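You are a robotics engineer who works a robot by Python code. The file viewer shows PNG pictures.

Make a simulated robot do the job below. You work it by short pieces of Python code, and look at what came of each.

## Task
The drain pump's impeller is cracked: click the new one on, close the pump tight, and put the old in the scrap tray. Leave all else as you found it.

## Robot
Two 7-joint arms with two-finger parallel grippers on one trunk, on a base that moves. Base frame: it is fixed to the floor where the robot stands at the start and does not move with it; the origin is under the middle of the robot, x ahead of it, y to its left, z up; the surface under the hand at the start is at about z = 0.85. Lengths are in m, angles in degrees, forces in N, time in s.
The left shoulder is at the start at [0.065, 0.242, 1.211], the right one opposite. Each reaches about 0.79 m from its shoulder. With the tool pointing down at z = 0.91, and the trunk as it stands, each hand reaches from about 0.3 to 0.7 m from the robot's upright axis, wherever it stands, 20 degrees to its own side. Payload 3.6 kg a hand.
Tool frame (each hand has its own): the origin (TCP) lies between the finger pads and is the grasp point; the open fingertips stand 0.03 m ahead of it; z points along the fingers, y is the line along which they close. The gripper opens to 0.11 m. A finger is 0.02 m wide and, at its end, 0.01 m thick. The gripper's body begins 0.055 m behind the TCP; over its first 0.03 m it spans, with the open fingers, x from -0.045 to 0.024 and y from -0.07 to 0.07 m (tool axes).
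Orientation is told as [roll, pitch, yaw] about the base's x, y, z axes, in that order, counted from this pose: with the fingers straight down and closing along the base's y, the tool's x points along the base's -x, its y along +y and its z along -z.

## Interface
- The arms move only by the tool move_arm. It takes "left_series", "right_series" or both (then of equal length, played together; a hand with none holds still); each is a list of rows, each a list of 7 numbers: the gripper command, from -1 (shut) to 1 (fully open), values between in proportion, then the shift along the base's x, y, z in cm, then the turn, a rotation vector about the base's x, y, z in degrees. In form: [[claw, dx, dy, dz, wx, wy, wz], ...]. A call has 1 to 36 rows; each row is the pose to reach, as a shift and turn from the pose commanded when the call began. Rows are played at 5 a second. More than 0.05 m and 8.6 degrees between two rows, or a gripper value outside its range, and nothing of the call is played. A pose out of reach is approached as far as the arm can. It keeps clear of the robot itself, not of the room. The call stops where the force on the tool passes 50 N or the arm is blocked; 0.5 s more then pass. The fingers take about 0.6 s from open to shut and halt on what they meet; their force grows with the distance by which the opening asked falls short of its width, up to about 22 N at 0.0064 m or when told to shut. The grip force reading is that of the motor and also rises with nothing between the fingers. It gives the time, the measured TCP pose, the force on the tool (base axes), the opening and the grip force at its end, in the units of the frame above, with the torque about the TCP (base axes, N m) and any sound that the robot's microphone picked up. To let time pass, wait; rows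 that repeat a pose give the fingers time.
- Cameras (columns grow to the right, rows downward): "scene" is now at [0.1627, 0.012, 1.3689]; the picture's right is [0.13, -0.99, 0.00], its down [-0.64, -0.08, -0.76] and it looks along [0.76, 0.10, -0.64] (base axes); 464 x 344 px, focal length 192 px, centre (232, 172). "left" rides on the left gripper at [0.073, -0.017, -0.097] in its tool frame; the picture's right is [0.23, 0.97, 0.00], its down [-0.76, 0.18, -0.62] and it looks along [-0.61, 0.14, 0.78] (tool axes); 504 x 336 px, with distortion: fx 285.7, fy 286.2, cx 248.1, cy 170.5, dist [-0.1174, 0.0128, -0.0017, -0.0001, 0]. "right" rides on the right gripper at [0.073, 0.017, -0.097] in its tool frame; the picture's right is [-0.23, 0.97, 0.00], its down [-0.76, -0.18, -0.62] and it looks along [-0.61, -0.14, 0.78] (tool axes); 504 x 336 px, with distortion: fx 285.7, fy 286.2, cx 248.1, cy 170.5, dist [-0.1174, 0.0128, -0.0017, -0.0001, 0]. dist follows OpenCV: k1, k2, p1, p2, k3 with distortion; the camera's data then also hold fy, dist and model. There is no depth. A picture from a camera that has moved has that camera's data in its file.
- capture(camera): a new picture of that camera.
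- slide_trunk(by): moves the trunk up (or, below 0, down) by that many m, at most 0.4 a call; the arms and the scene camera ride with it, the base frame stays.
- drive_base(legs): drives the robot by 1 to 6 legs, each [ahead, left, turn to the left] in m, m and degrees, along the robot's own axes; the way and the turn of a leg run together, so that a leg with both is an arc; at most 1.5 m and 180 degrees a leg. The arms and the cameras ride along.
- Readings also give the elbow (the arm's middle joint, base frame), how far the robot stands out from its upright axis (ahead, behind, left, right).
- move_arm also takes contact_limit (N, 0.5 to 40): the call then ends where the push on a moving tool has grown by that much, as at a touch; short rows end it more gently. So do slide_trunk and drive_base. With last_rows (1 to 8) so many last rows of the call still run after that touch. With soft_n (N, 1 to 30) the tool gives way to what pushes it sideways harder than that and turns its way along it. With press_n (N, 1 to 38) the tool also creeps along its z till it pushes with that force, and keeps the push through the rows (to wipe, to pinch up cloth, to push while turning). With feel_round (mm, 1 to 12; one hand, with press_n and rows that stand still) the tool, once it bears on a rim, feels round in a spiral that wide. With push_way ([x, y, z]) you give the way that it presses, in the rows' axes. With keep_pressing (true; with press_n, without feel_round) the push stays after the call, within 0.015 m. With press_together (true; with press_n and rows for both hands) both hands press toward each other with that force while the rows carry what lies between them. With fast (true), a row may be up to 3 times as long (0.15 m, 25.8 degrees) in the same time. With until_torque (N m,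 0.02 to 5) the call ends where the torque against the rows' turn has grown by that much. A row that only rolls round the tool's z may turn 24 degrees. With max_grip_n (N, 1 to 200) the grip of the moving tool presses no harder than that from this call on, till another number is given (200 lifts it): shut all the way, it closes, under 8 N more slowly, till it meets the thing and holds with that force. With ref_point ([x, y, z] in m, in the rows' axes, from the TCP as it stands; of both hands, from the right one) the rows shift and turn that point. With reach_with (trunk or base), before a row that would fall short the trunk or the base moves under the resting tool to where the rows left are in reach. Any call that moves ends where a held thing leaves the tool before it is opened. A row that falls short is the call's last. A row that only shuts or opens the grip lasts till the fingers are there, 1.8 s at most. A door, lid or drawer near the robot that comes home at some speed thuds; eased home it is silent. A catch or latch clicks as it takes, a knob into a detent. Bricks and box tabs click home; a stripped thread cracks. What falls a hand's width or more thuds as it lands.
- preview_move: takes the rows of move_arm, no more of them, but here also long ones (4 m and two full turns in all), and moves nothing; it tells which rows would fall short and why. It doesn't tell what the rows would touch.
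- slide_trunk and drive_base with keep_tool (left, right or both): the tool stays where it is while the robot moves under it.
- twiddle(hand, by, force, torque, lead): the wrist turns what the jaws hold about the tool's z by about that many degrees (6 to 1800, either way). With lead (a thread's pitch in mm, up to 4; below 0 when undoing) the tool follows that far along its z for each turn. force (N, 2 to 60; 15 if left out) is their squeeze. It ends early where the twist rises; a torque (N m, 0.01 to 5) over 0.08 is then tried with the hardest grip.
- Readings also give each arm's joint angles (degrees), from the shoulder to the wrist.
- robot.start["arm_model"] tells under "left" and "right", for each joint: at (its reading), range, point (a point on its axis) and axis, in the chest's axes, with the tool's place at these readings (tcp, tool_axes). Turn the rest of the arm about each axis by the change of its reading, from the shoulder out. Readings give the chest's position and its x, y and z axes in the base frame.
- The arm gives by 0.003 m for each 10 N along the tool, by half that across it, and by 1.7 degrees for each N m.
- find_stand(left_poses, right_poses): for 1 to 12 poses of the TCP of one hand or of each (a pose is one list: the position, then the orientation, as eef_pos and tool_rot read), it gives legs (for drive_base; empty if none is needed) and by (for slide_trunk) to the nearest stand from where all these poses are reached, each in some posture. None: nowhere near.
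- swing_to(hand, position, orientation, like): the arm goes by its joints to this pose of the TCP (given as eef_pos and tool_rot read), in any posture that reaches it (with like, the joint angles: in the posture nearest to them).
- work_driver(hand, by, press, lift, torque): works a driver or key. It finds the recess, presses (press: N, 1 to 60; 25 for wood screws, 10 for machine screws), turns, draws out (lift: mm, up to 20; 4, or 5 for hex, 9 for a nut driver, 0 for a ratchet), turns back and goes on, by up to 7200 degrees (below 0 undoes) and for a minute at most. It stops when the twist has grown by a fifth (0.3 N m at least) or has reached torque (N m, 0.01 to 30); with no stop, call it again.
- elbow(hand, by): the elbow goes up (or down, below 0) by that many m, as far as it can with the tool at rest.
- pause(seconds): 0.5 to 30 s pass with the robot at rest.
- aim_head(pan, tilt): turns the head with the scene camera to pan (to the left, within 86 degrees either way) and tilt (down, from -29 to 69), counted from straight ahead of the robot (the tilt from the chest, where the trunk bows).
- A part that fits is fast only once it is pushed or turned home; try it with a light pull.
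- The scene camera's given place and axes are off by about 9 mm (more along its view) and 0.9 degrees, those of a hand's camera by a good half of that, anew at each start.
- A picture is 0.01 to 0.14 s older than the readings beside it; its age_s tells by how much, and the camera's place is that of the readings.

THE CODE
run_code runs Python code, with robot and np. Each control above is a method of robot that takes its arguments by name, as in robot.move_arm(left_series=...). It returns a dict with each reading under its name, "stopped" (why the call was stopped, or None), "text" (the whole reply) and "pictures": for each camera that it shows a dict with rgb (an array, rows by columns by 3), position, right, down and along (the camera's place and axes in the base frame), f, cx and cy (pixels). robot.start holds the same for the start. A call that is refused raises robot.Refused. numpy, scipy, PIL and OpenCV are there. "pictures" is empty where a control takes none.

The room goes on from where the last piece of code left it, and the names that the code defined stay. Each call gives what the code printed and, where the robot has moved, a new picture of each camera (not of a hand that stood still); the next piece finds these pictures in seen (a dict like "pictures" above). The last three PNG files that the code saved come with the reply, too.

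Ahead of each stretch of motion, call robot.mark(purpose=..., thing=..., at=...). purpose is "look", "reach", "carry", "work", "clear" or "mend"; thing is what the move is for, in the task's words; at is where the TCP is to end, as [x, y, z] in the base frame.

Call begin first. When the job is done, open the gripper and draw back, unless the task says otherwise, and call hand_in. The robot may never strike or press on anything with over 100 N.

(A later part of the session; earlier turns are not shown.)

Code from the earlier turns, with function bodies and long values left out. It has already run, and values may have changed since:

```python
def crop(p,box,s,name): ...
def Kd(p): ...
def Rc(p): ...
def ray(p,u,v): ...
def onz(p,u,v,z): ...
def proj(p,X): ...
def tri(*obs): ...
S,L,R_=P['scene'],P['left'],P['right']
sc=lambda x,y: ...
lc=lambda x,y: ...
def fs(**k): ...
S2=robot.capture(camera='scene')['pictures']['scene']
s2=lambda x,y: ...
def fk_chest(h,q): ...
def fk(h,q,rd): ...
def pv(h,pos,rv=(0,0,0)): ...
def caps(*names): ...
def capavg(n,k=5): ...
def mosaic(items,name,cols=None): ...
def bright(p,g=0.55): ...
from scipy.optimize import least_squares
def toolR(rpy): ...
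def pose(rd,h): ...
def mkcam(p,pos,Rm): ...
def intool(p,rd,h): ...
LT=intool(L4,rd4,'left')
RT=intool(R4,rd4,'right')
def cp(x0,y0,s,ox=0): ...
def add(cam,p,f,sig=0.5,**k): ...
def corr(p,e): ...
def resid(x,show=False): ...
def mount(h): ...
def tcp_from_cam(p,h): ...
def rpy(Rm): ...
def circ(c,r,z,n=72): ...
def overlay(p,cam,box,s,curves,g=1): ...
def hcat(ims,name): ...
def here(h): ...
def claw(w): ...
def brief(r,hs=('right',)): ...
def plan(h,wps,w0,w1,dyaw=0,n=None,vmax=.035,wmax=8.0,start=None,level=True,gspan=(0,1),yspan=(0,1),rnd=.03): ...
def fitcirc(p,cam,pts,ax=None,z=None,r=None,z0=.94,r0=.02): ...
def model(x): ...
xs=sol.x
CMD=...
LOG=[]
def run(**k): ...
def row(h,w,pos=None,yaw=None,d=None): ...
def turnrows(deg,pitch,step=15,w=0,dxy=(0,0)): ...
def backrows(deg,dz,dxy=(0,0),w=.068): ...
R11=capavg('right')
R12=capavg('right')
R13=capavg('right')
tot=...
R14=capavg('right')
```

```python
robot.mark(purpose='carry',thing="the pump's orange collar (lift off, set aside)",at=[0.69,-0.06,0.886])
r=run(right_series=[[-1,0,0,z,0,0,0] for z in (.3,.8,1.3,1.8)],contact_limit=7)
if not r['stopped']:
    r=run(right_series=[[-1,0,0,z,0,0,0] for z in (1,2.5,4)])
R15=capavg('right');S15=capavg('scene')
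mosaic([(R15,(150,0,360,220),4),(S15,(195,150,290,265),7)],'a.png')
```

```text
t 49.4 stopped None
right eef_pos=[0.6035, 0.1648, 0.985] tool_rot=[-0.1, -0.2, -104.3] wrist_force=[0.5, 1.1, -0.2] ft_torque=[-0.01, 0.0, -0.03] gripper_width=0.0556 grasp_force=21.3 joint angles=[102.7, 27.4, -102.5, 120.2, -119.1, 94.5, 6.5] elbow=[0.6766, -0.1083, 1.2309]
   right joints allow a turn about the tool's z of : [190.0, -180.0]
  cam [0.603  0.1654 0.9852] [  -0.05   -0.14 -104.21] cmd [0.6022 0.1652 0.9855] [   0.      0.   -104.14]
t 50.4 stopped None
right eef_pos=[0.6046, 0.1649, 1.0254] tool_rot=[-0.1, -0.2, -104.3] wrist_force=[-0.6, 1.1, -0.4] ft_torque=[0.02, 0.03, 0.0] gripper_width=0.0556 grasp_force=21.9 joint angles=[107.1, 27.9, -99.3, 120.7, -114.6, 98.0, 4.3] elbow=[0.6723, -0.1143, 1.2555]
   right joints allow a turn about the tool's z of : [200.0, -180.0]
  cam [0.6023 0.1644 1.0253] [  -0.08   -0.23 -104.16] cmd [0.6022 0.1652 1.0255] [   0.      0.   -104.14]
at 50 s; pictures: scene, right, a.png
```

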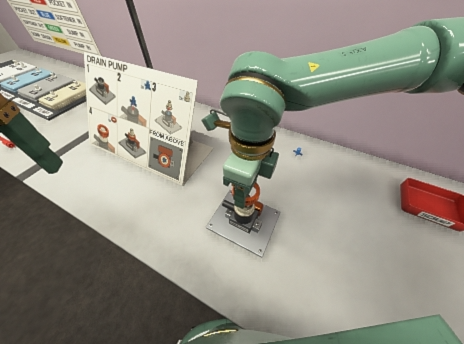

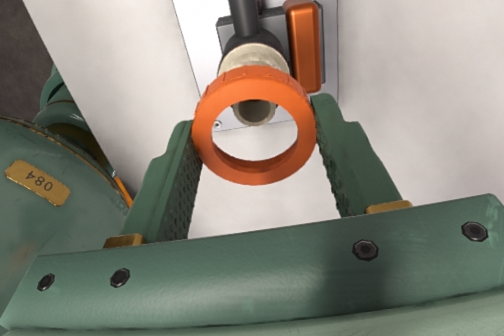

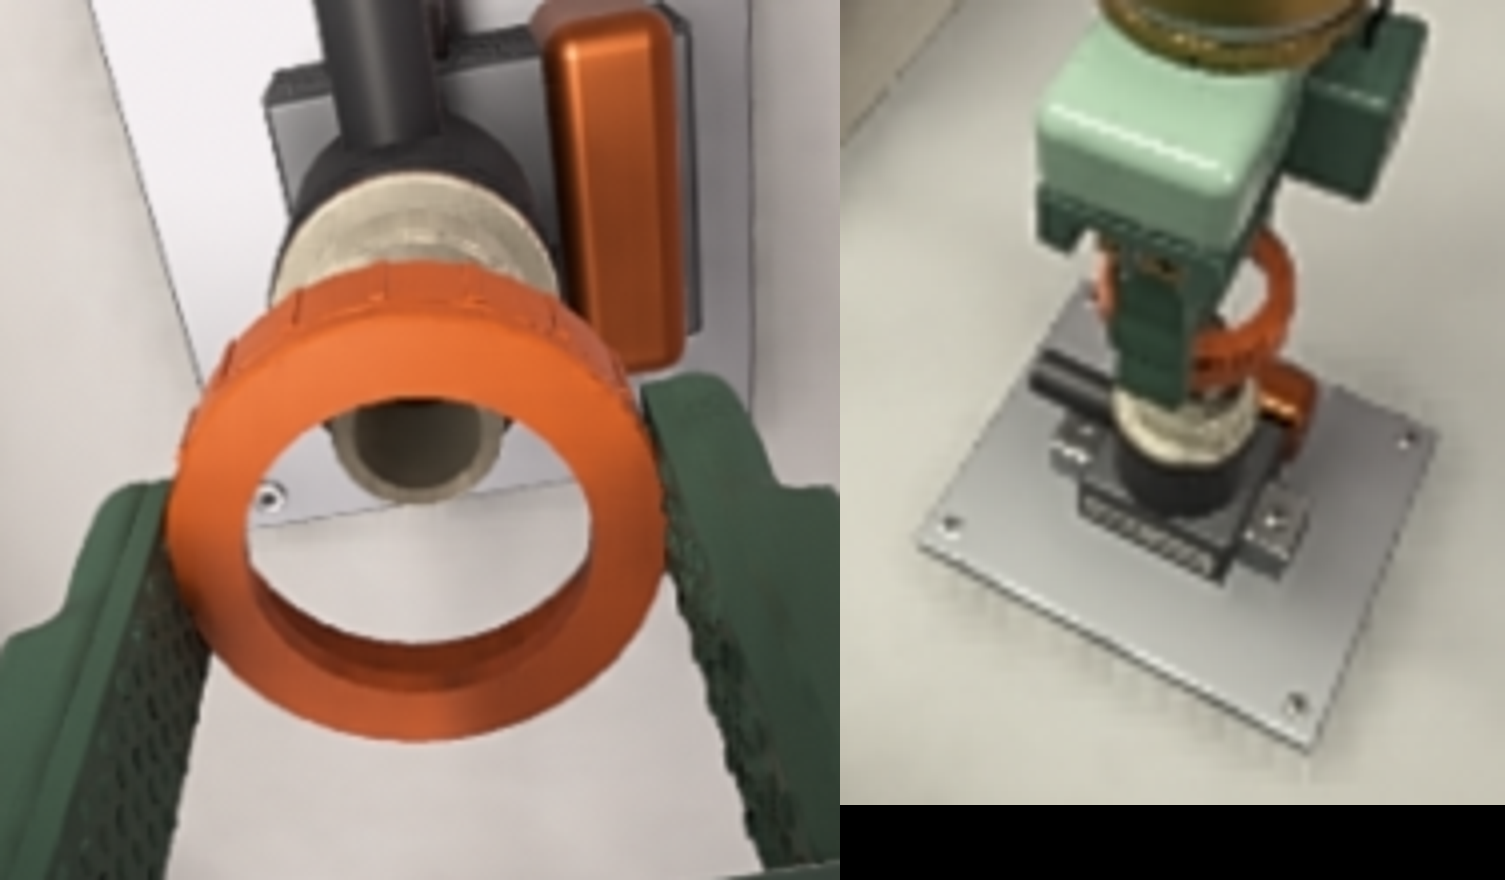

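```python
RING=np.array([0.69,-0.06]);AX=np.array([0.6023,0.1651])
rr=plan('right',[[0.685,-0.045,1.02],[*RING,0.896]],0,0,dyaw=74,start=CMD['right'],n=15,rnd=.09)
lr=plan('left',[[0.56,0.26,1.11],[*AX,1.045]],.11,.06,dyaw=10,start=CMD['left'],n=15,rnd=.06)
print(robot.preview_move(right_series=rr,left_series=lr)['text'])
```

```text
every row is in reach
at 50 s; pictures: scene
```

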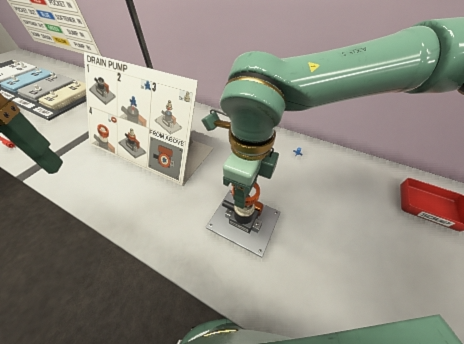

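```python
r=run(right_series=rr,left_series=lr)
if not r['stopped']:
    r=run(right_series=[[-1,0,0,-z,0,0,0] for z in (.4,.7,.9,1.1,1.3,1.5,1.7,1.9,2.1)],contact_limit=4)
L16=capavg('left');R16=capavg('right');S16=capavg('scene');rd16=r
cs=[circ(AX,.0116,.980),circ(AX,.0191,.9555),circ(AX,.024,.941)]
hcat([overlay(L16,'left',(130,0,370,200),6,cs)],'a.png')
```

```text
t 54.1 stopped None
left eef_pos=[0.6022, 0.1639, 1.0439] tool_rot=[0.0, 0.0, 28.3] wrist_force=[0.2, -0.3, -0.1] ft_torque=[0.02, -0.01, 0.01] gripper_width=0.0613 grasp_force=0.0 joint angles=[92.9, -0.5, -81.9, 97.1, -135.4, 122.2, -115.2] elbow=[0.5193, 0.4403, 1.193]
right eef_pos=[0.6931, -0.0594, 0.896] tool_rot=[-0.1, 0.1, -30.1] wrist_force=[0.5, 0.8, -0.7] ft_torque=[0.0, 0.0, -0.01] gripper_width=0.0556 grasp_force=22.9 joint angles=[103.8, 65.4, -123.7, 119.5, -123.3, 76.7, -97.1] elbow=[0.5938, -0.3, 1.2136]
   left joints allow a turn about the tool's z of : [70.0, -300.0]
   right joints allow a turn about the tool's z of : [280.0, -80.0]
  cam [0.6024 0.1637 1.0444] [ 0.12 -0.06 28.24] cmd [0.6023 0.1651 1.045 ] [ 0.   0.  28.4]
  cam [ 0.6918 -0.0596  0.8961] [ -0.26  -0.   -30.17] cmd [ 0.69  -0.06   0.896] [  0.     0.   -30.14]
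t 56.1 stopped stopped in row 7 (right hand): the force on the tool changed by as much as was asked; the commanded pose now lies on the row's line, as far along as the tool got
right eef_pos=[0.6921, -0.0613, 0.8827] tool_rot=[-0.1, 0.1, -30.1] wrist_force=[0.1, 0.4, -0.1] ft_torque=[-0.02, -0.07, -0.01] gripper_width=0.0556 grasp_force=22.1 joint angles=[101.9, 64.8, -123.8, 118.6, -124.1, 74.9, -96.2] elbow=[0.5992, -0.2985, 1.2066]
   right joints allow a turn about the tool's z of : [280.0, -80.0]
   stopped in row 7 (right hand) : the force on the tool changed by as much as was asked; the commanded pose now lies on the row's line, as far along as the tool got
  cam [ 0.6909 -0.06    0.8825] [ -0.25   0.01 -30.15] cmd [ 0.69  -0.06   0.875] [  0.     0.   -30.14]
  cmd reset
at 56 s; pictures: scene, right, left, a.png
```

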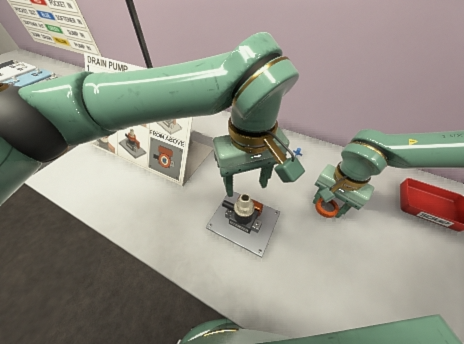

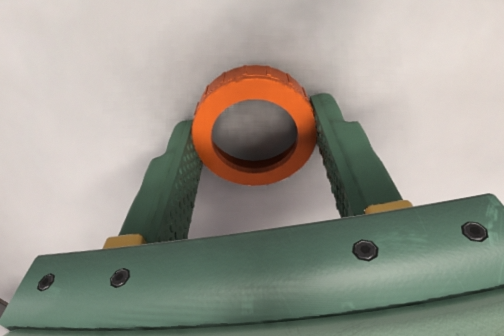

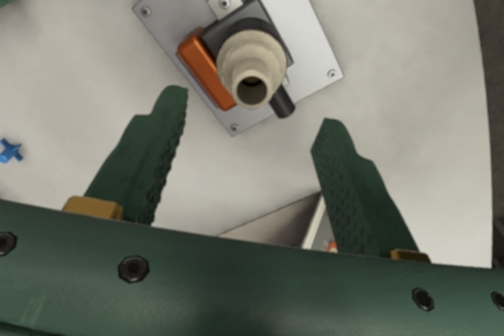

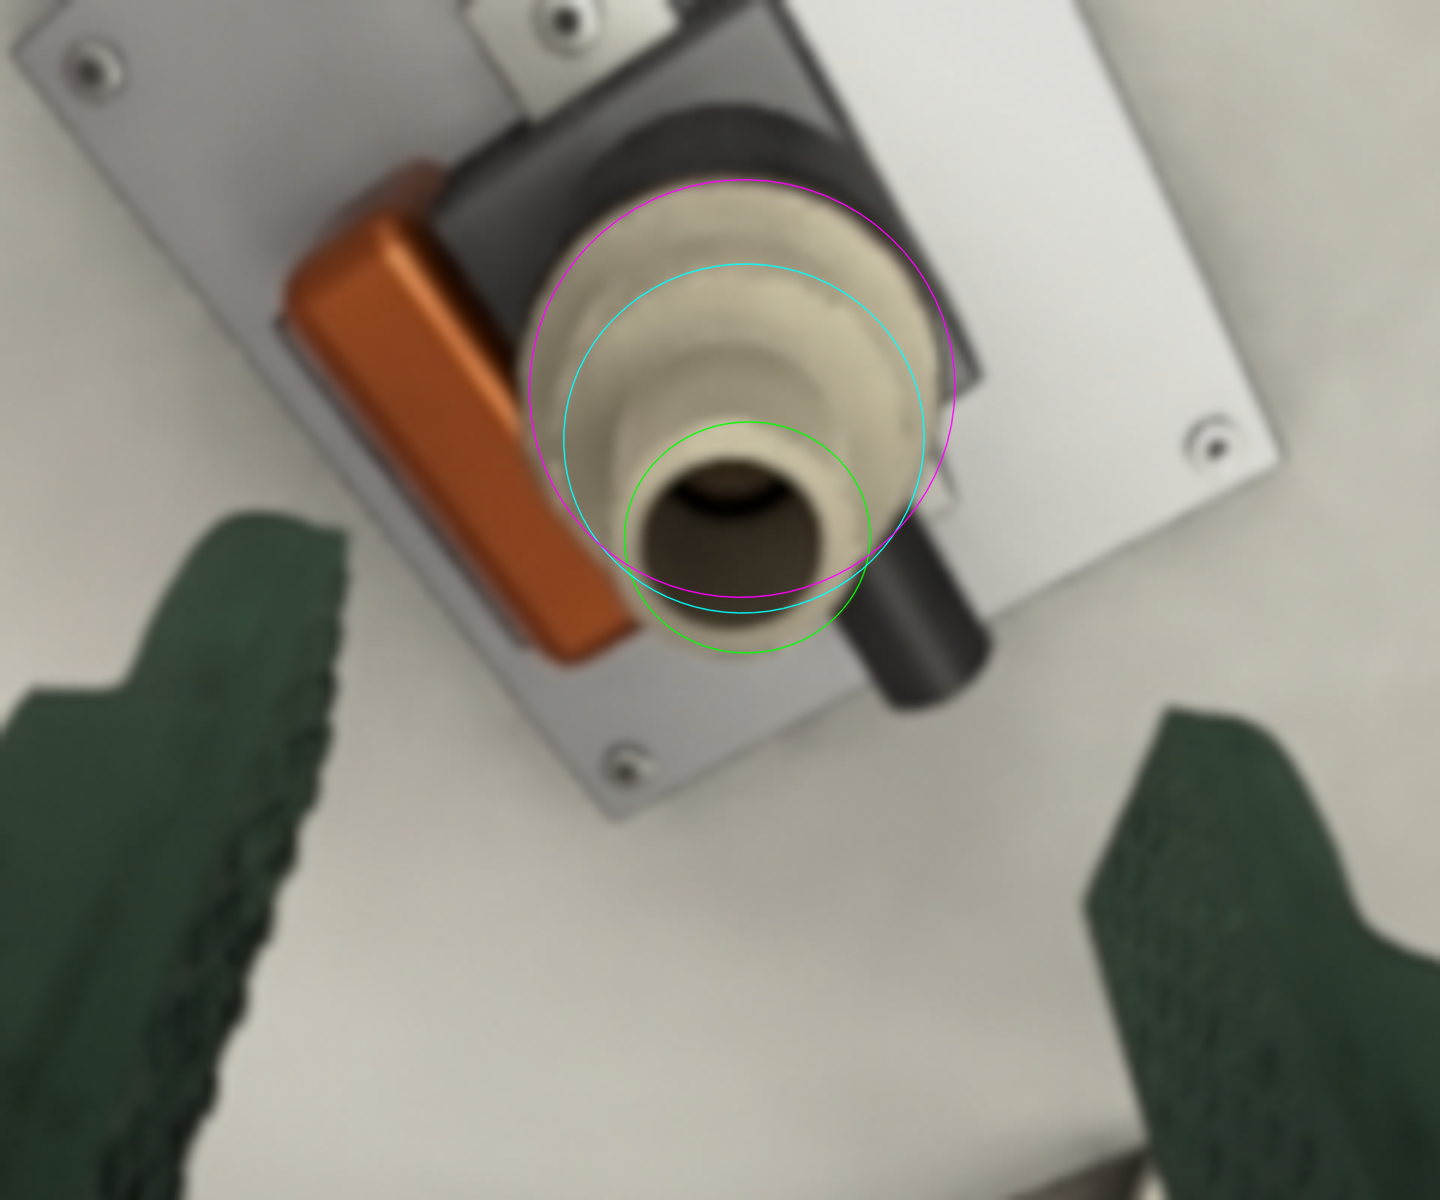

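```python
f=cp(130,0,6)
add('left',L16,f,C=(12,48),D=(616,822),B=(1282,460),c=(93,71),d=(628,768),b=(1215,445),sp=(732,543))
add('left',LT,f,hmn=(349,531),hpn=(1168,706),hpf=(1081,905))
_model2=model
def model(x):
    E,Pt=_model2(x);fw,fy,fz=x[35:38];gy=fy-(.11-.0613)/2
    Pt.update(hmn=[fw,-gy,fz],hmf=[-fw,-gy,fz],hpn=[fw,gy,fz],hpf=[-fw,gy,fz]);return E,Pt
sol=least_squares(resid,xs,x_scale=.01);xs=sol.x;resid(xs,True)
print(sol.cost,len(sol.fun));E,Pt=model(xs);print(E);print(xs[18:])
print('spout in left tool',onz(corr(LT,E['left']),*f(732,543),1.0444-.980))
CMD['right']=(np.array([0.69,-0.06,0.8825]),toolR([0,0,-30.14]))
robot.mark(purpose='reach',thing="the pump's cover",at=[0.6026,0.1648,0.989])
r=run(left_series=plan('left',[[0.6026,0.1648,0.989]],.06,.036,start=CMD['left'],n=5))
L17=capavg('left')
hcat([overlay(L17,'left',(130,20,370,220),6,cs)],'a.png')
```

```text
right C [-0.8  0.1]
right sp [-1.1  1.2]
right B [ 0.4 -0.8]
left A [-0.9 -0.1]
right fpf [-0.2  1. ]
left fpn [-0.8  0.2]
left s1 [-1.8  0.7]
right b [-0.4 -1.3]
left B [ 0.8 -0.4]
left sp [1.  0.2]
69.34067293533248 214
{'scene': array([ 0.0065,  0.0101,  0.0095, -0.0086, -0.0057, -0.012 ]), 'left': array([-0.0015,  0.002 ,  0.0122, -0.0128, -0.0064,  0.0028]), 'right': array([-0.0025,  0.0025,  0.0023, -0.0094, -0.0023, -0.0126])}
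[ 0.61    0.1624  0.861  -0.2907  0.0665  0.0792  0.0093  0.0024  0.6028
  0.1646  0.9802  0.9007  0.0149  0.877   0.869   0.3148  0.8548  0.0096
  0.0559  0.0281  0.0236 -0.0662  0.0454  0.025 ]
spout in left tool [-0.0004 -0.0004  0.0644]
t 57.6 stopped None
left eef_pos=[0.6032, 0.165, 0.9872] tool_rot=[0.1, 0.1, 28.4] wrist_force=[0.3, 0.9, -0.7] ft_torque=[-0.03, 0.0, 0.03] gripper_width=0.0349 grasp_force=0.1 joint angles=[87.1, 0.0, -86.5, 96.8, -138.2, 116.2, -112.7] elbow=[0.5132, 0.4412, 1.1618]
   left joints allow a turn about the tool's z of : [70.0, -300.0]
  cam [0.6045 0.1648 0.987 ] [ 0.07 -0.08 28.28] cmd [0.6026 0.1648 0.989 ] [ 0.   0.  28.4]
at 58 s; pictures: scene, left, a.png
```

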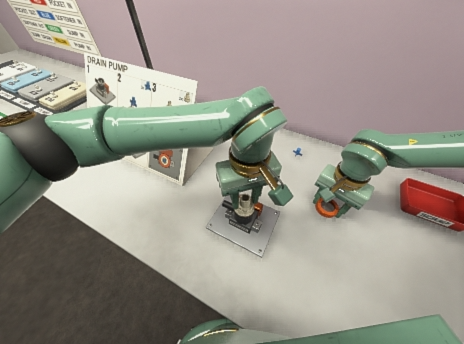

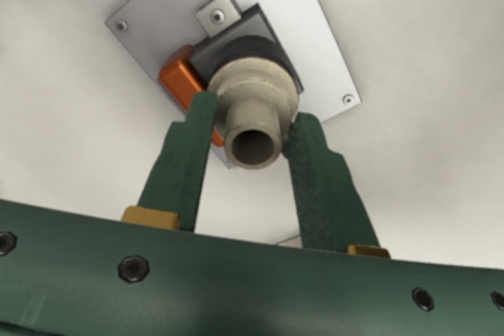

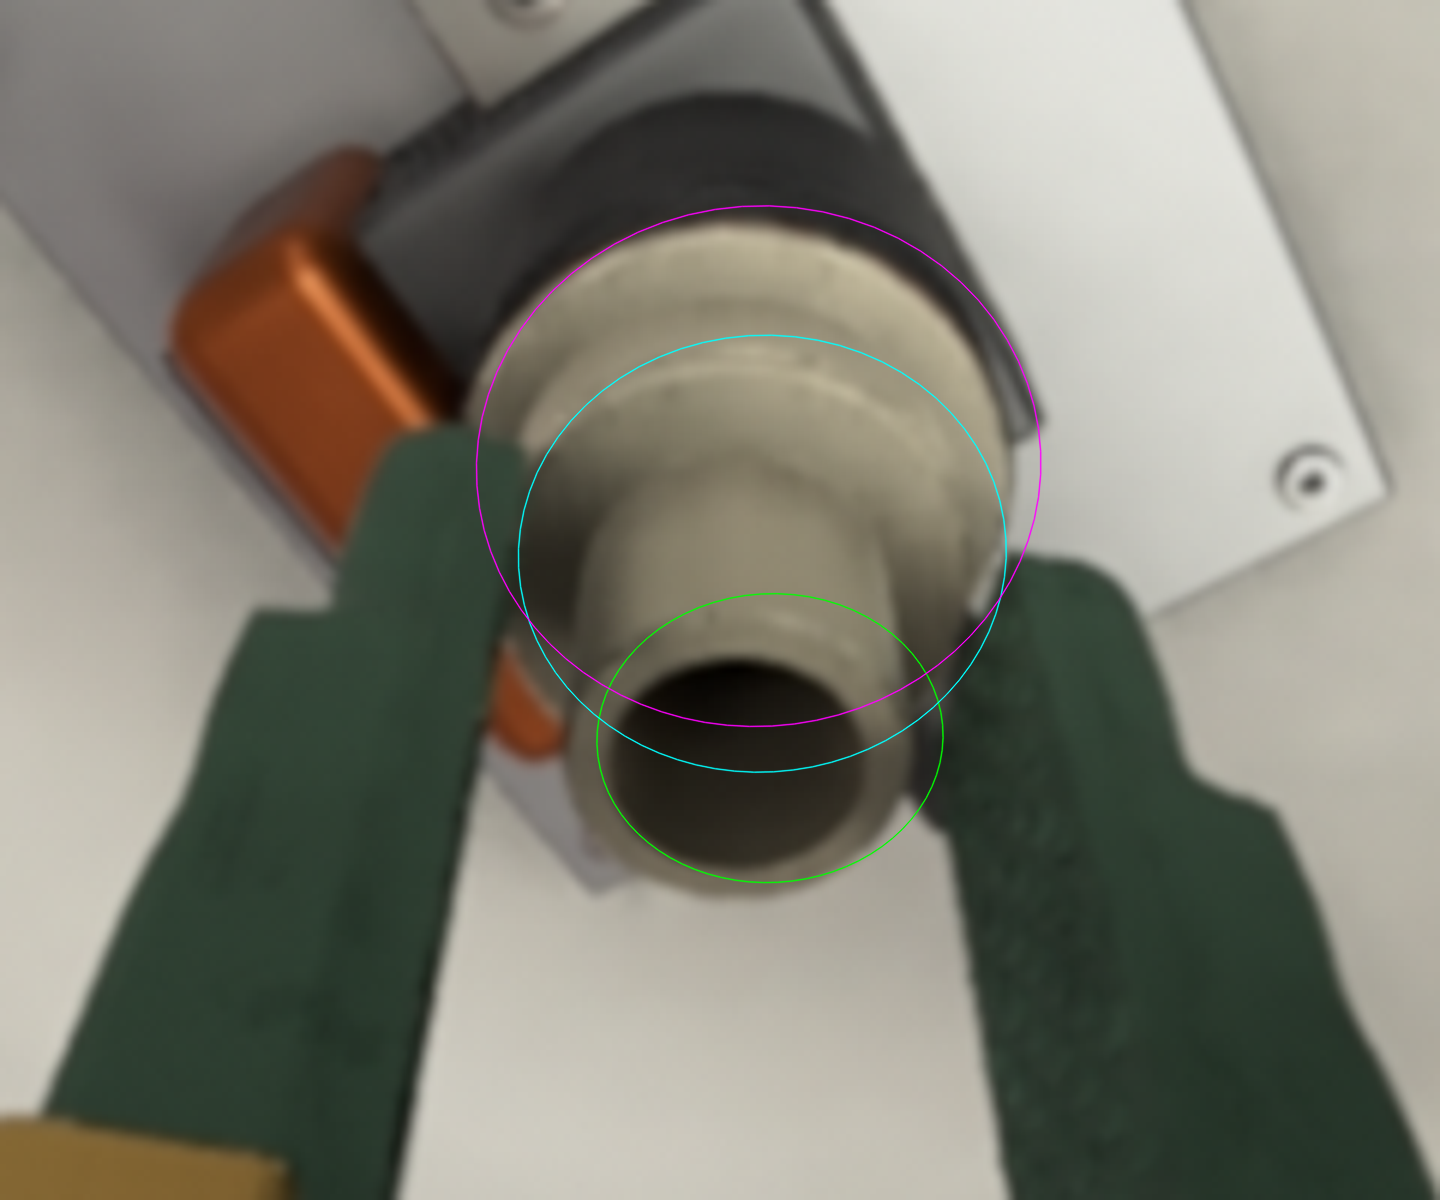

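```python
f=cp(130,20,6);print('spout in left tool',onz(corr(LT,E['left']),*f(738,762),0.9875-.980))
r=run(left_series=[row('left',0)])
L18=capavg('left');rd18=r;COVER_CMD=CMD['left']
robot.mark(purpose='work',thing="the pump's cover (lift off)",at=[0.6026,0.1648,1.01])
r=run(left_series=[[-1,0,0,z,0,0,0] for z in (.2,.5,1.0,1.5,2.0)],contact_limit=14)
L19=capavg('left');S19=capavg('scene')
mosaic([(L18,(170,20,340,200),3.5),(L19,(170,20,340,200),3.5),(S19,(215,160,285,245),7)],'a.png')
```

```text
spout in left tool [-0.0002 -0.0004  0.0075]
t 58.2 stopped None
left eef_pos=[0.6037, 0.165, 0.9877] tool_rot=[0.1, 0.1, 28.4] wrist_force=[-0.5, -0.6, 0.3] ft_torque=[-0.02, -0.02, -0.02] gripper_width=0.0225 grasp_force=22.4 joint angles=[87.2, 0.0, -86.5, 96.7, -138.1, 116.2, -112.8] elbow=[0.5148, 0.4417, 1.1601]
   left_mean force : [-0.14, -0.14, 0.23]
   right_mean force : [-0.3, 0.06, 0.55]
   left joints allow a turn about the tool's z of : [70.0, -300.0]
  cam [0.6039 0.1645 0.9892] [ 0.18 -0.02 28.39] cmd [0.6026 0.1648 0.989 ] [ 0.   0.  28.4]
t 59.7 stopped None
left eef_pos=[0.6025, 0.165, 1.0086] tool_rot=[0.1, 0.1, 28.3] wrist_force=[-0.1, 0.4, -0.4] ft_torque=[-0.03, -0.04, 0.02] gripper_width=0.0225 grasp_force=21.7 joint angles=[89.0, -0.3, -84.4, 97.0, -137.7, 119.2, -114.0] elbow=[0.5147, 0.4385, 1.1669]
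   left joints allow a turn about the tool's z of : [70.0, -300.0]
  cam [0.6035 0.1647 1.0089] [ 0.14 -0.   28.3 ] cmd [0.6026 0.1648 1.009 ] [ 0.   0.  28.4]
at 60 s; pictures: scene, left, a.png
```

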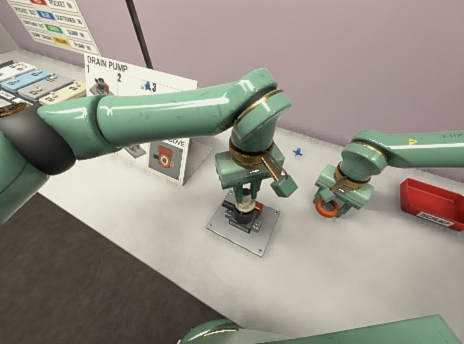

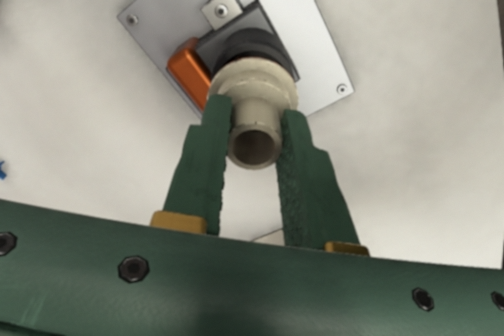

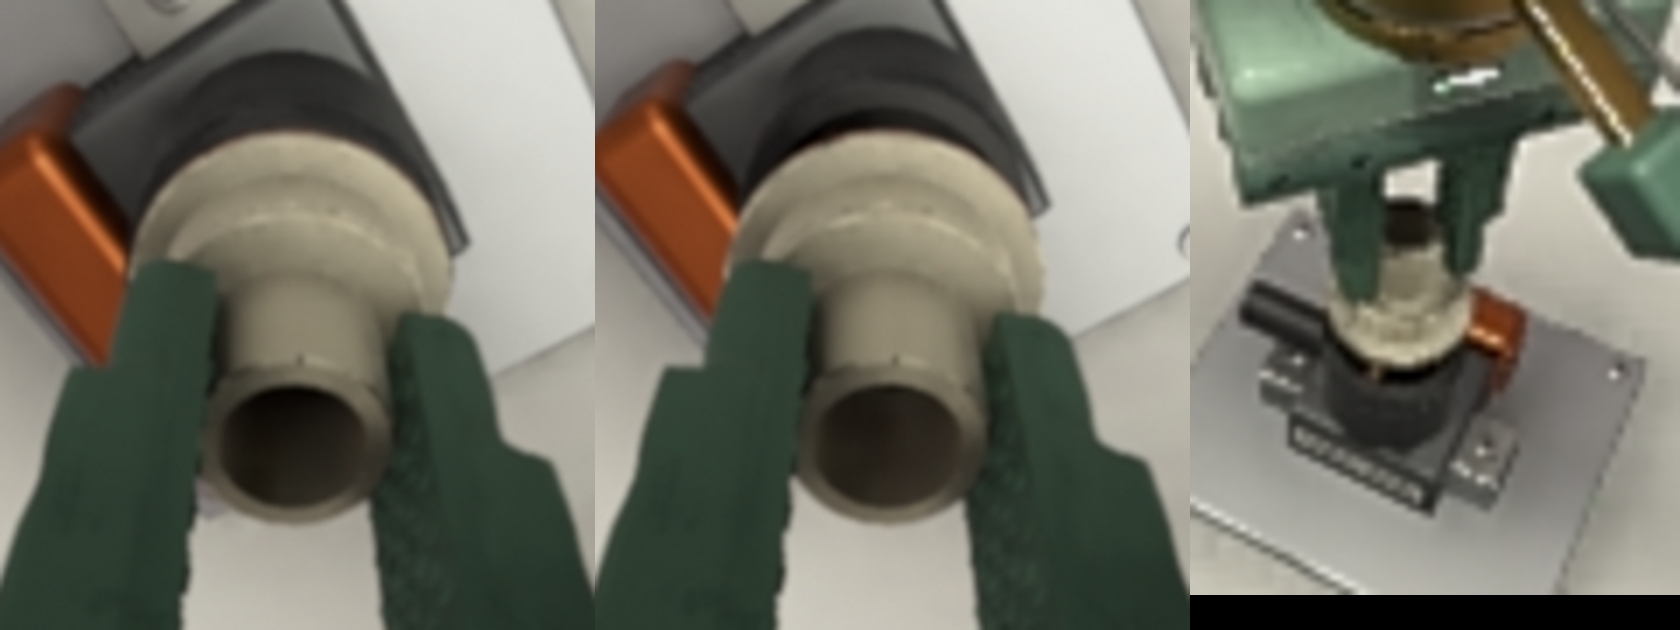

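```python
lr=plan('left',[[0.6026,0.1648,1.05],[0.50,0.41,1.06]],0,0,start=CMD['left'],n=14,rnd=.025)
lr=lr+[lr[-1]]*2
rr=[row('right',.068),row('right',.076)]+plan('right',[[*RING,1.02],[*AX,1.025]],.076,.05,start=CMD['right'],n=14,rnd=.08,gspan=(.4,1))
print(robot.preview_move(right_series=rr,left_series=lr)['text'])
robot.mark(purpose='reach',thing='the cracked impeller',at=[*AX,1.025])
r=run(right_series=rr,left_series=lr);rd20=r
R20=capavg('right');S20=capavg('scene')
mosaic([(bright(R20,.7),(190,10,320,140),8),(bright(S20,.7),(215,180,275,245),9)],'a.png')
```

```text
every row is in reach
t 63.3 stopped None
left eef_pos=[0.4997, 0.4088, 1.06] tool_rot=[0.1, 0.1, 28.4] wrist_force=[0.3, 0.4, 0.2] ft_torque=[-0.01, 0.02, -0.01] gripper_width=0.0225 grasp_force=21.9 joint angles=[93.7, 50.9, -77.6, 133.3, -127.0, 122.3, -129.7] elbow=[0.348, 0.6497, 1.2053]
right eef_pos=[0.6043, 0.1657, 1.0249] tool_rot=[0.1, 0.1, -30.1] wrist_force=[-0.2, -0.9, -0.1] ft_torque=[0.0, 0.02, -0.02] gripper_width=0.0507 grasp_force=0.1 joint angles=[110.8, 27.2, -103.6, 120.8, -110.8, 92.5, -67.7] elbow=[0.6707, -0.1124, 1.2752]
   left joints allow a turn about the tool's z of : [50.0, -330.0]
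   right joints allow a turn about the tool's z of : [270.0, -100.0]
  cam [0.4995 0.4107 1.0597] [ 0.14  0.06 28.32] cmd [0.5  0.41 1.06] [ 0.   0.  28.4]
  cam [0.6028 0.1651 1.0245] [  0.04  -0.01 -30.09] cmd [0.6023 0.1651 1.025 ] [  0.     0.   -30.14]
at 63 s; pictures: scene, right, left, a.png
```

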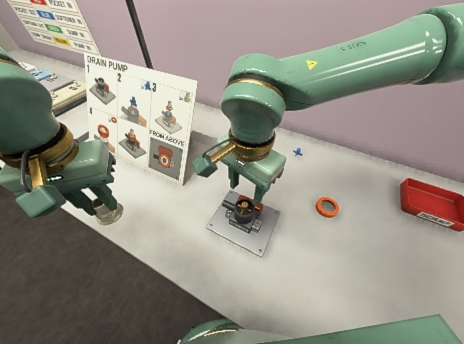

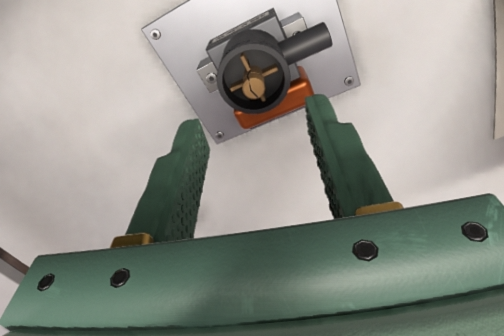

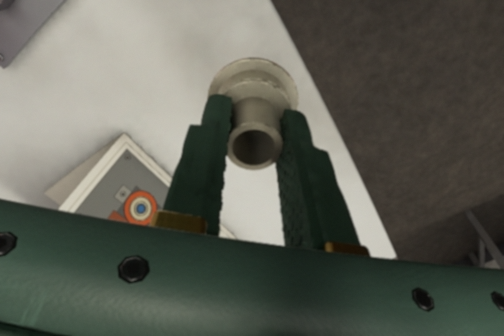

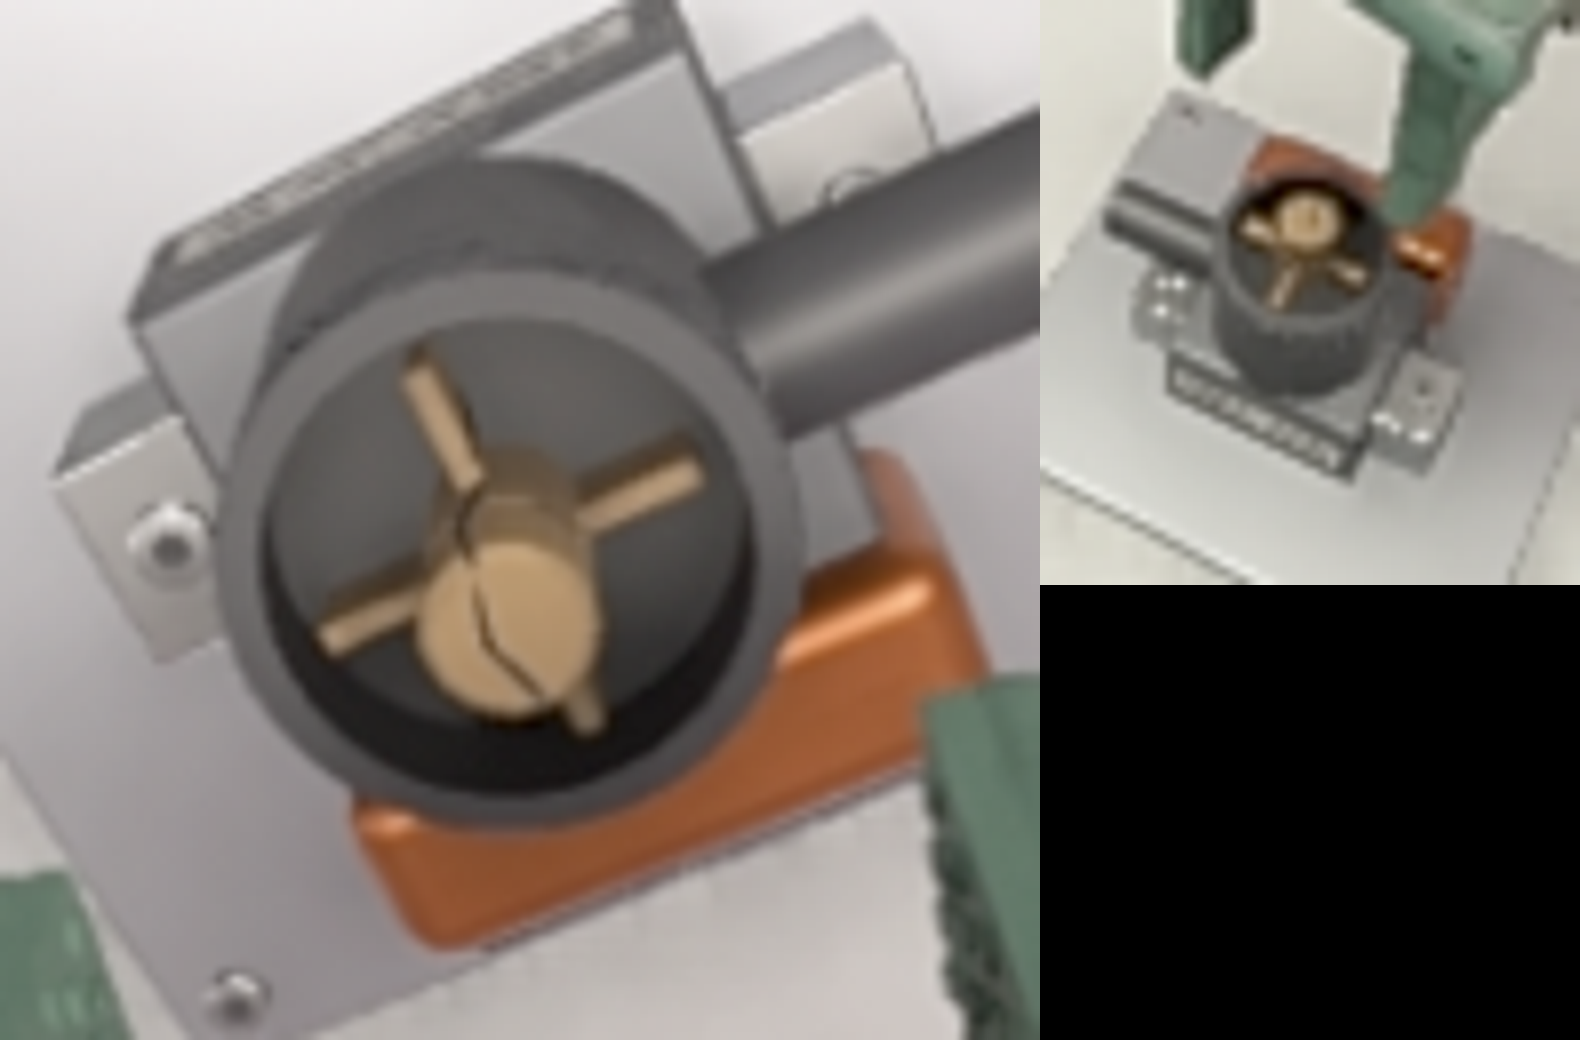

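```python
f=cp(190,10,8)
AXs=Pt['sp'][:2]
rim=[f(*u) for u in[(510,268),(217,560),(805,555),(515,830),(300,360),(720,350),(305,755),(720,755)]]
rin=[f(*u) for u in[(510,319),(263,560),(756,555),(515,795)]]
hub=[f(*u) for u in[(512,541),(419,632),(603,630),(512,719)]]
print('rim',fitcirc(R20,'right',rim,ax=AX),'inner',fitcirc(R20,'right',rin,ax=AX),'hub',fitcirc(R20,'right',hub,ax=AX))
q=corr(R20,E['right'])
for z in(.93,.935,.94):
    V=np.array([onz(q,*f(*u),z) for u in[(415,367),(700,470),(590,733),(325,642)]])[:,:2];c=V.mean(0)
    print(z,c,np.linalg.norm(V-c,axis=1),np.degrees(np.arctan2(*(V-c).T[::-1])))
print('floor',fitcirc(R20,'right',[f(*u) for u in[(400,705),(640,690),(310,625)]],ax=AX,r=.0195))
g=cp(215,180,9,1040)
print(tri((q,*f(511,630)),(corr(S20,E['scene']),*g(1309,218))))
print(tri((q,*f(510,555)),(corr(S20,E['scene']),*g(1303,248))))
mosaic([(L16,(0,125,45,180),12),(S20,(283,137,313,167),20),(S2,(254,4,284,34),16)],'a.png')
```

```text
rim (array([0.6023, 0.1651]), np.float64(0.9397), np.float64(0.0242), 0.0005) inner (array([0.6023, 0.1651]), np.float64(0.9397), np.float64(0.0203), 0.0001) hub (array([0.6023, 0.1651]), np.float64(0.9524), np.float64(0.0072), 0.0002)
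0.93 [0.6042 0.1633] [0.0181 0.018  0.0181 0.0178] [ 162.6209   73.0885  -17.8679 -106.8768]
0.935 [0.6027 0.1646] [0.0176 0.0175 0.0176 0.0174] [ 162.6209   73.0885  -17.8679 -106.8768]
0.94 [0.6013 0.1658] [0.0172 0.017  0.0172 0.0169] [ 162.6209   73.0885  -17.8679 -106.8768]
floor (array([0.6023, 0.1651]), np.float64(0.929), 0.0195, 0.0002)
(array([0.6027, 0.1649, 0.9522]), [0.0005, 0.0005])
(array([0.6021, 0.1654, 0.938 ]), [0.0003, 0.0003])
at 63 s; pictures: a.png
```

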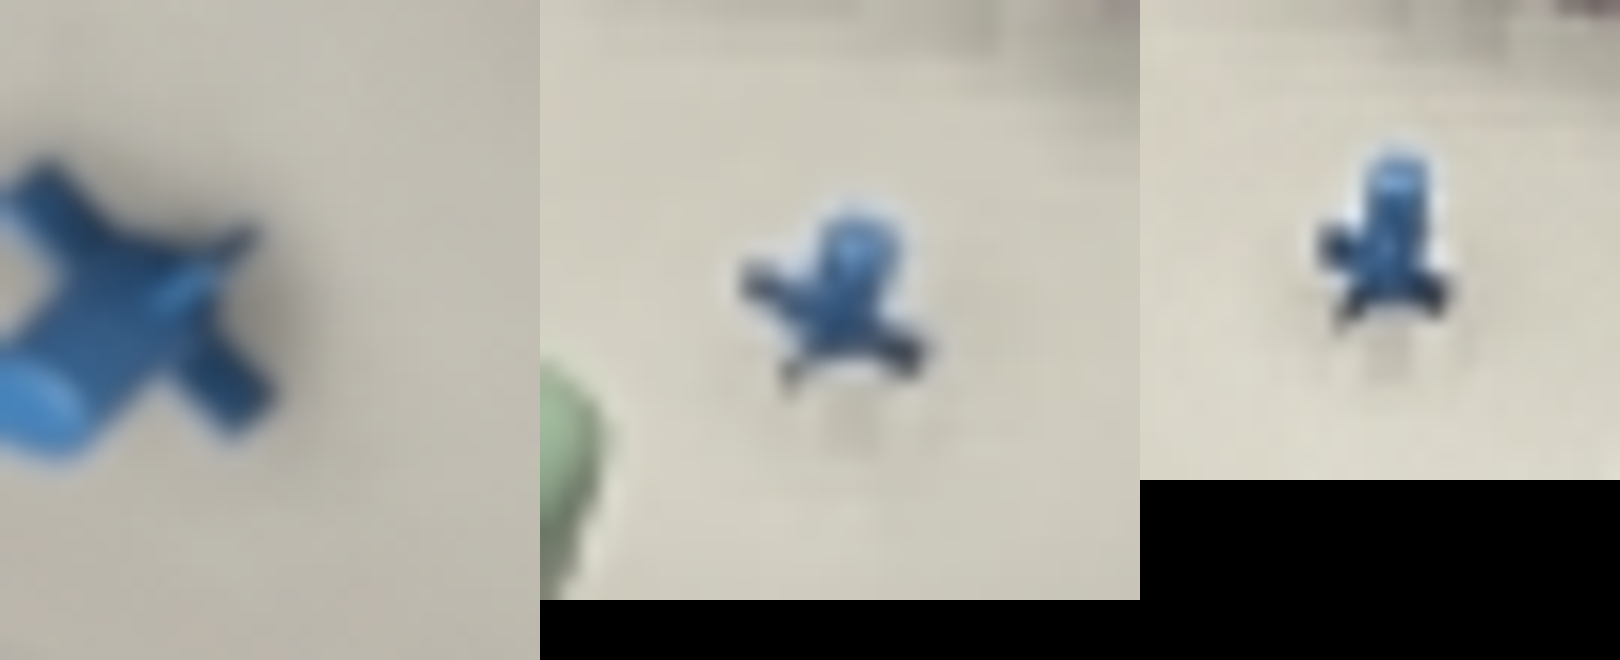

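```python
robot.mark(purpose='reach',thing='the cracked impeller',at=[0.6020,0.1651,0.9705])
rows=plan('right',[[0.6020,0.1651,0.9705]],.05,.026,start=CMD['right'],n=6)
r=run(right_series=rows)
R21=capavg('right');S21=capavg('scene')
mosaic([(bright(R21,.7),(185,40,325,180),7),(bright(S21,.7),(215,180,275,245),9)],'a.png')
```

```text
t 65.0 stopped None
right eef_pos=[0.6035, 0.1648, 0.9704] tool_rot=[0.0, 0.2, -30.0] wrist_force=[-0.6, 0.5, 0.4] ft_torque=[0.0, 0.02, -0.01] gripper_width=0.0277 grasp_force=0.0 joint angles=[104.7, 26.2, -108.0, 120.0, -117.0, 87.7, -64.4] elbow=[0.6771, -0.1041, 1.2399]
   right joints allow a turn about the tool's z of : [270.0, -110.0]
  cam [0.6019 0.1653 0.9698] [  0.06   0.1  -30.01] cmd [0.602  0.1651 0.9705] [  0.     0.   -30.14]
at 65 s; pictures: scene, right, a.png
```

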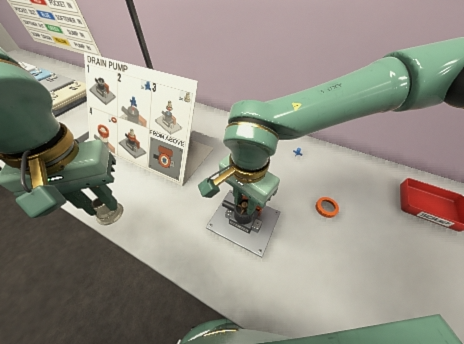

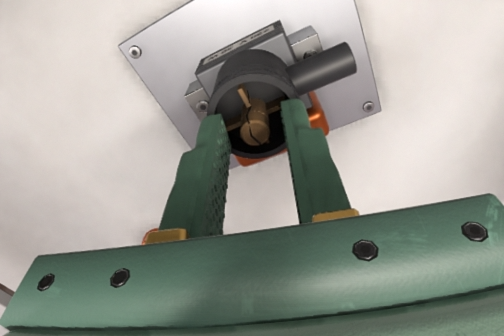

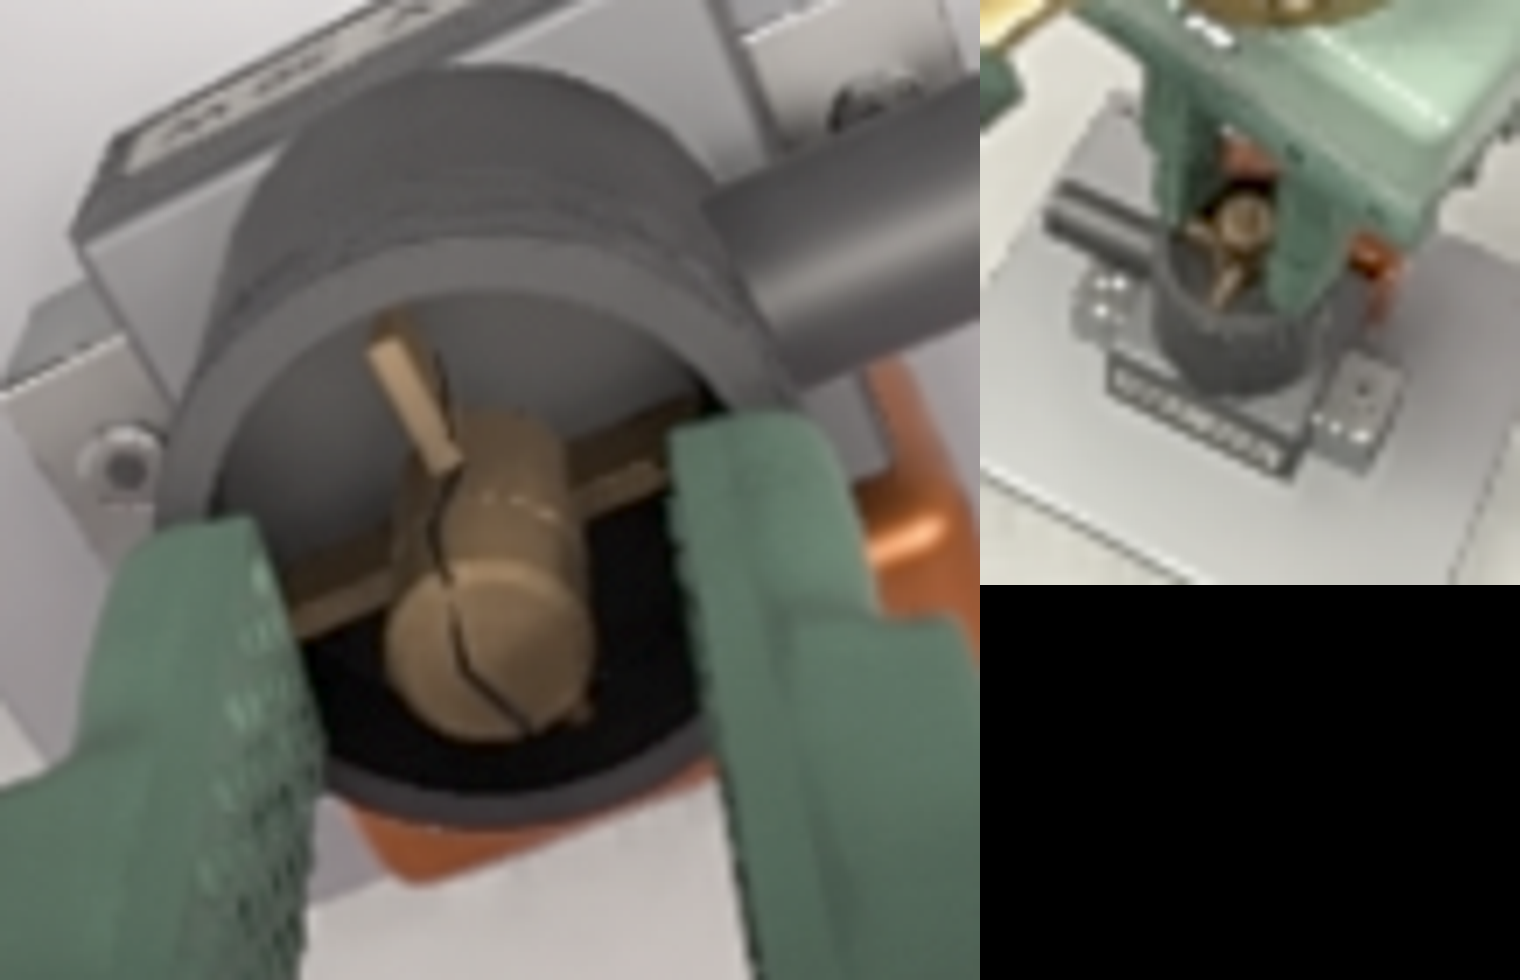

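```python
f=cp(185,40,7);RTc=corr(RT,E['right'])
h_=onz(RTc,*f(490,650),0.0176);print('hub in tool',h_)
d=CMD['right'][1]@np.array([0,h_[1],0]);print(d)
r=run(right_series=[row('right',0,d=d)])
R22=capavg('right');rd22=r;IMP_CMD=CMD['right']
robot.mark(purpose='work',thing='the cracked impeller (pull off)',at=[0.602,0.165,0.998])
r=run(right_series=[[-1,0,0,z,0,0,0] for z in (.2,.4,.6,.9,1.3,1.8,2.3,2.8)],contact_limit=32)
R23=capavg('right');S23=capavg('scene')
mosaic([(bright(R22,.7),(185,40,325,180),5),(bright(R23,.7),(185,40,325,180),5)],'a.png')
```

```text
hub in tool [0.0019 0.0004 0.0176]
[0.0002 0.0003 0.    ]
t 66.1 stopped None
right eef_pos=[0.6037, 0.1649, 0.9706] tool_rot=[-0.1, 0.2, -30.0] wrist_force=[-1.1, 1.0, 0.1] ft_torque=[-0.01, 0.07, -0.01] gripper_width=0.0127 grasp_force=22.2 joint angles=[104.7, 26.2, -108.0, 119.8, -116.8, 87.8, -64.6] elbow=[0.6771, -0.1041, 1.2399]
   right joints allow a turn about the tool's z of : [270.0, -110.0]
  cam [0.6025 0.1654 0.9704] [ -0.14   0.24 -29.93] cmd [0.6022 0.1654 0.9705] [  0.     0.   -30.14]
t 68.2 stopped None
right eef_pos=[0.6053, 0.1657, 1.0005] tool_rot=[0.0, 0.1, -30.1] wrist_force=[-0.3, 0.0, -0.6] ft_torque=[-0.02, -0.01, -0.01] gripper_width=0.0127 grasp_force=21.7 joint angles=[108.1, 26.9, -105.8, 120.5, -113.5, 90.2, -66.4] elbow=[0.675, -0.1076, 1.2588]
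   right joints allow a turn about the tool's z of : [270.0, -110.0]
   heard : pop
  cam [0.605  0.1652 1.0006] [  0.03   0.06 -29.95] cmd [0.6022 0.1654 0.9985] [  0.     0.   -30.14]
at 68 s; pictures: scene, right, a.png
```

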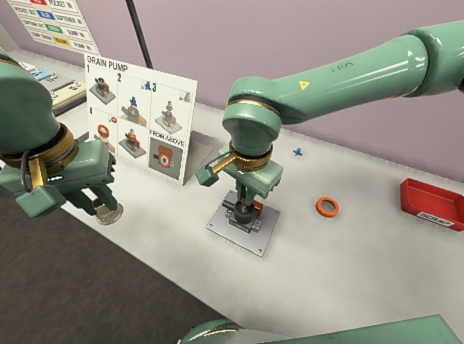

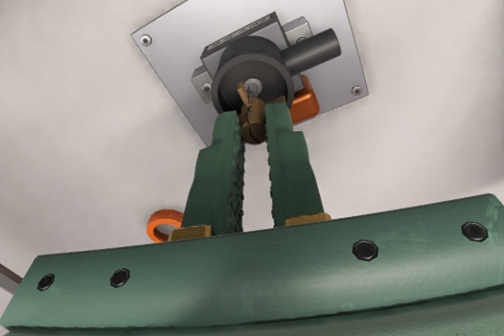

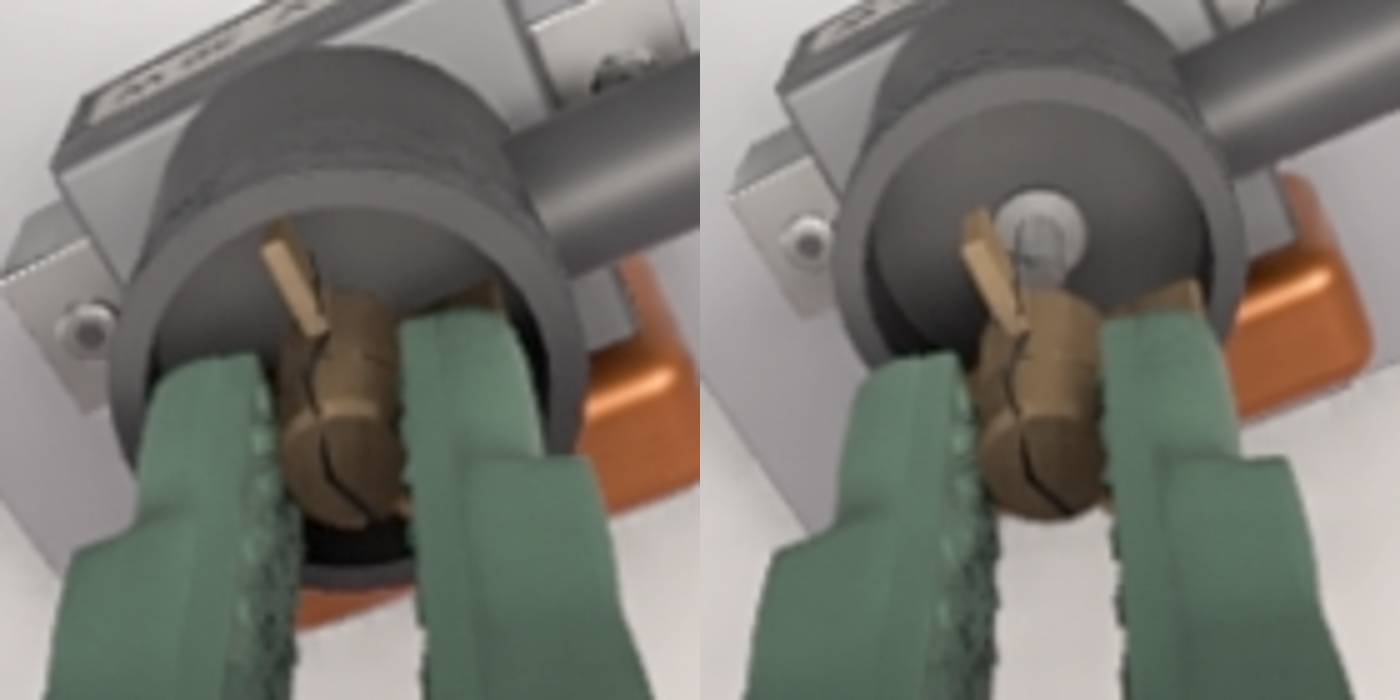

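```python
mosaic([(S23,(384,160,464,245),7),(S2,(340,25,420,90),7),(R_,(120,195,220,255),4)],'a.png')
crop(bright(R23,.6),(225,55,285,125),14,'b.png')
for z in(.885,.895):
    print([onz(corr(S2,E['scene']),*s2(*q),z) for q in [(877,160),(988,196),(1017,124),(908,95)]])
print(LOG[-1]['chest position'],LOG[-2]['chest position'],LOG[-1]['robot x, y, heading'])
```

```text
[array([ 0.6996, -0.2541,  0.885 ]), array([ 0.6649, -0.3809,  0.885 ]), array([ 0.796 , -0.4298,  0.885 ]), array([ 0.8252, -0.297 ,  0.885 ])]
[array([ 0.6862, -0.2482,  0.895 ]), array([ 0.6523, -0.372 ,  0.895 ]), array([ 0.7804, -0.4197,  0.895 ]), array([ 0.809, -0.29 ,  0.895])]
[0.2709, 0.1346, 1.2132] [0.271, 0.1345, 1.2131] [0.2271, 0.1178, 18.4]
at 68 s; pictures: a.png, b.png
```

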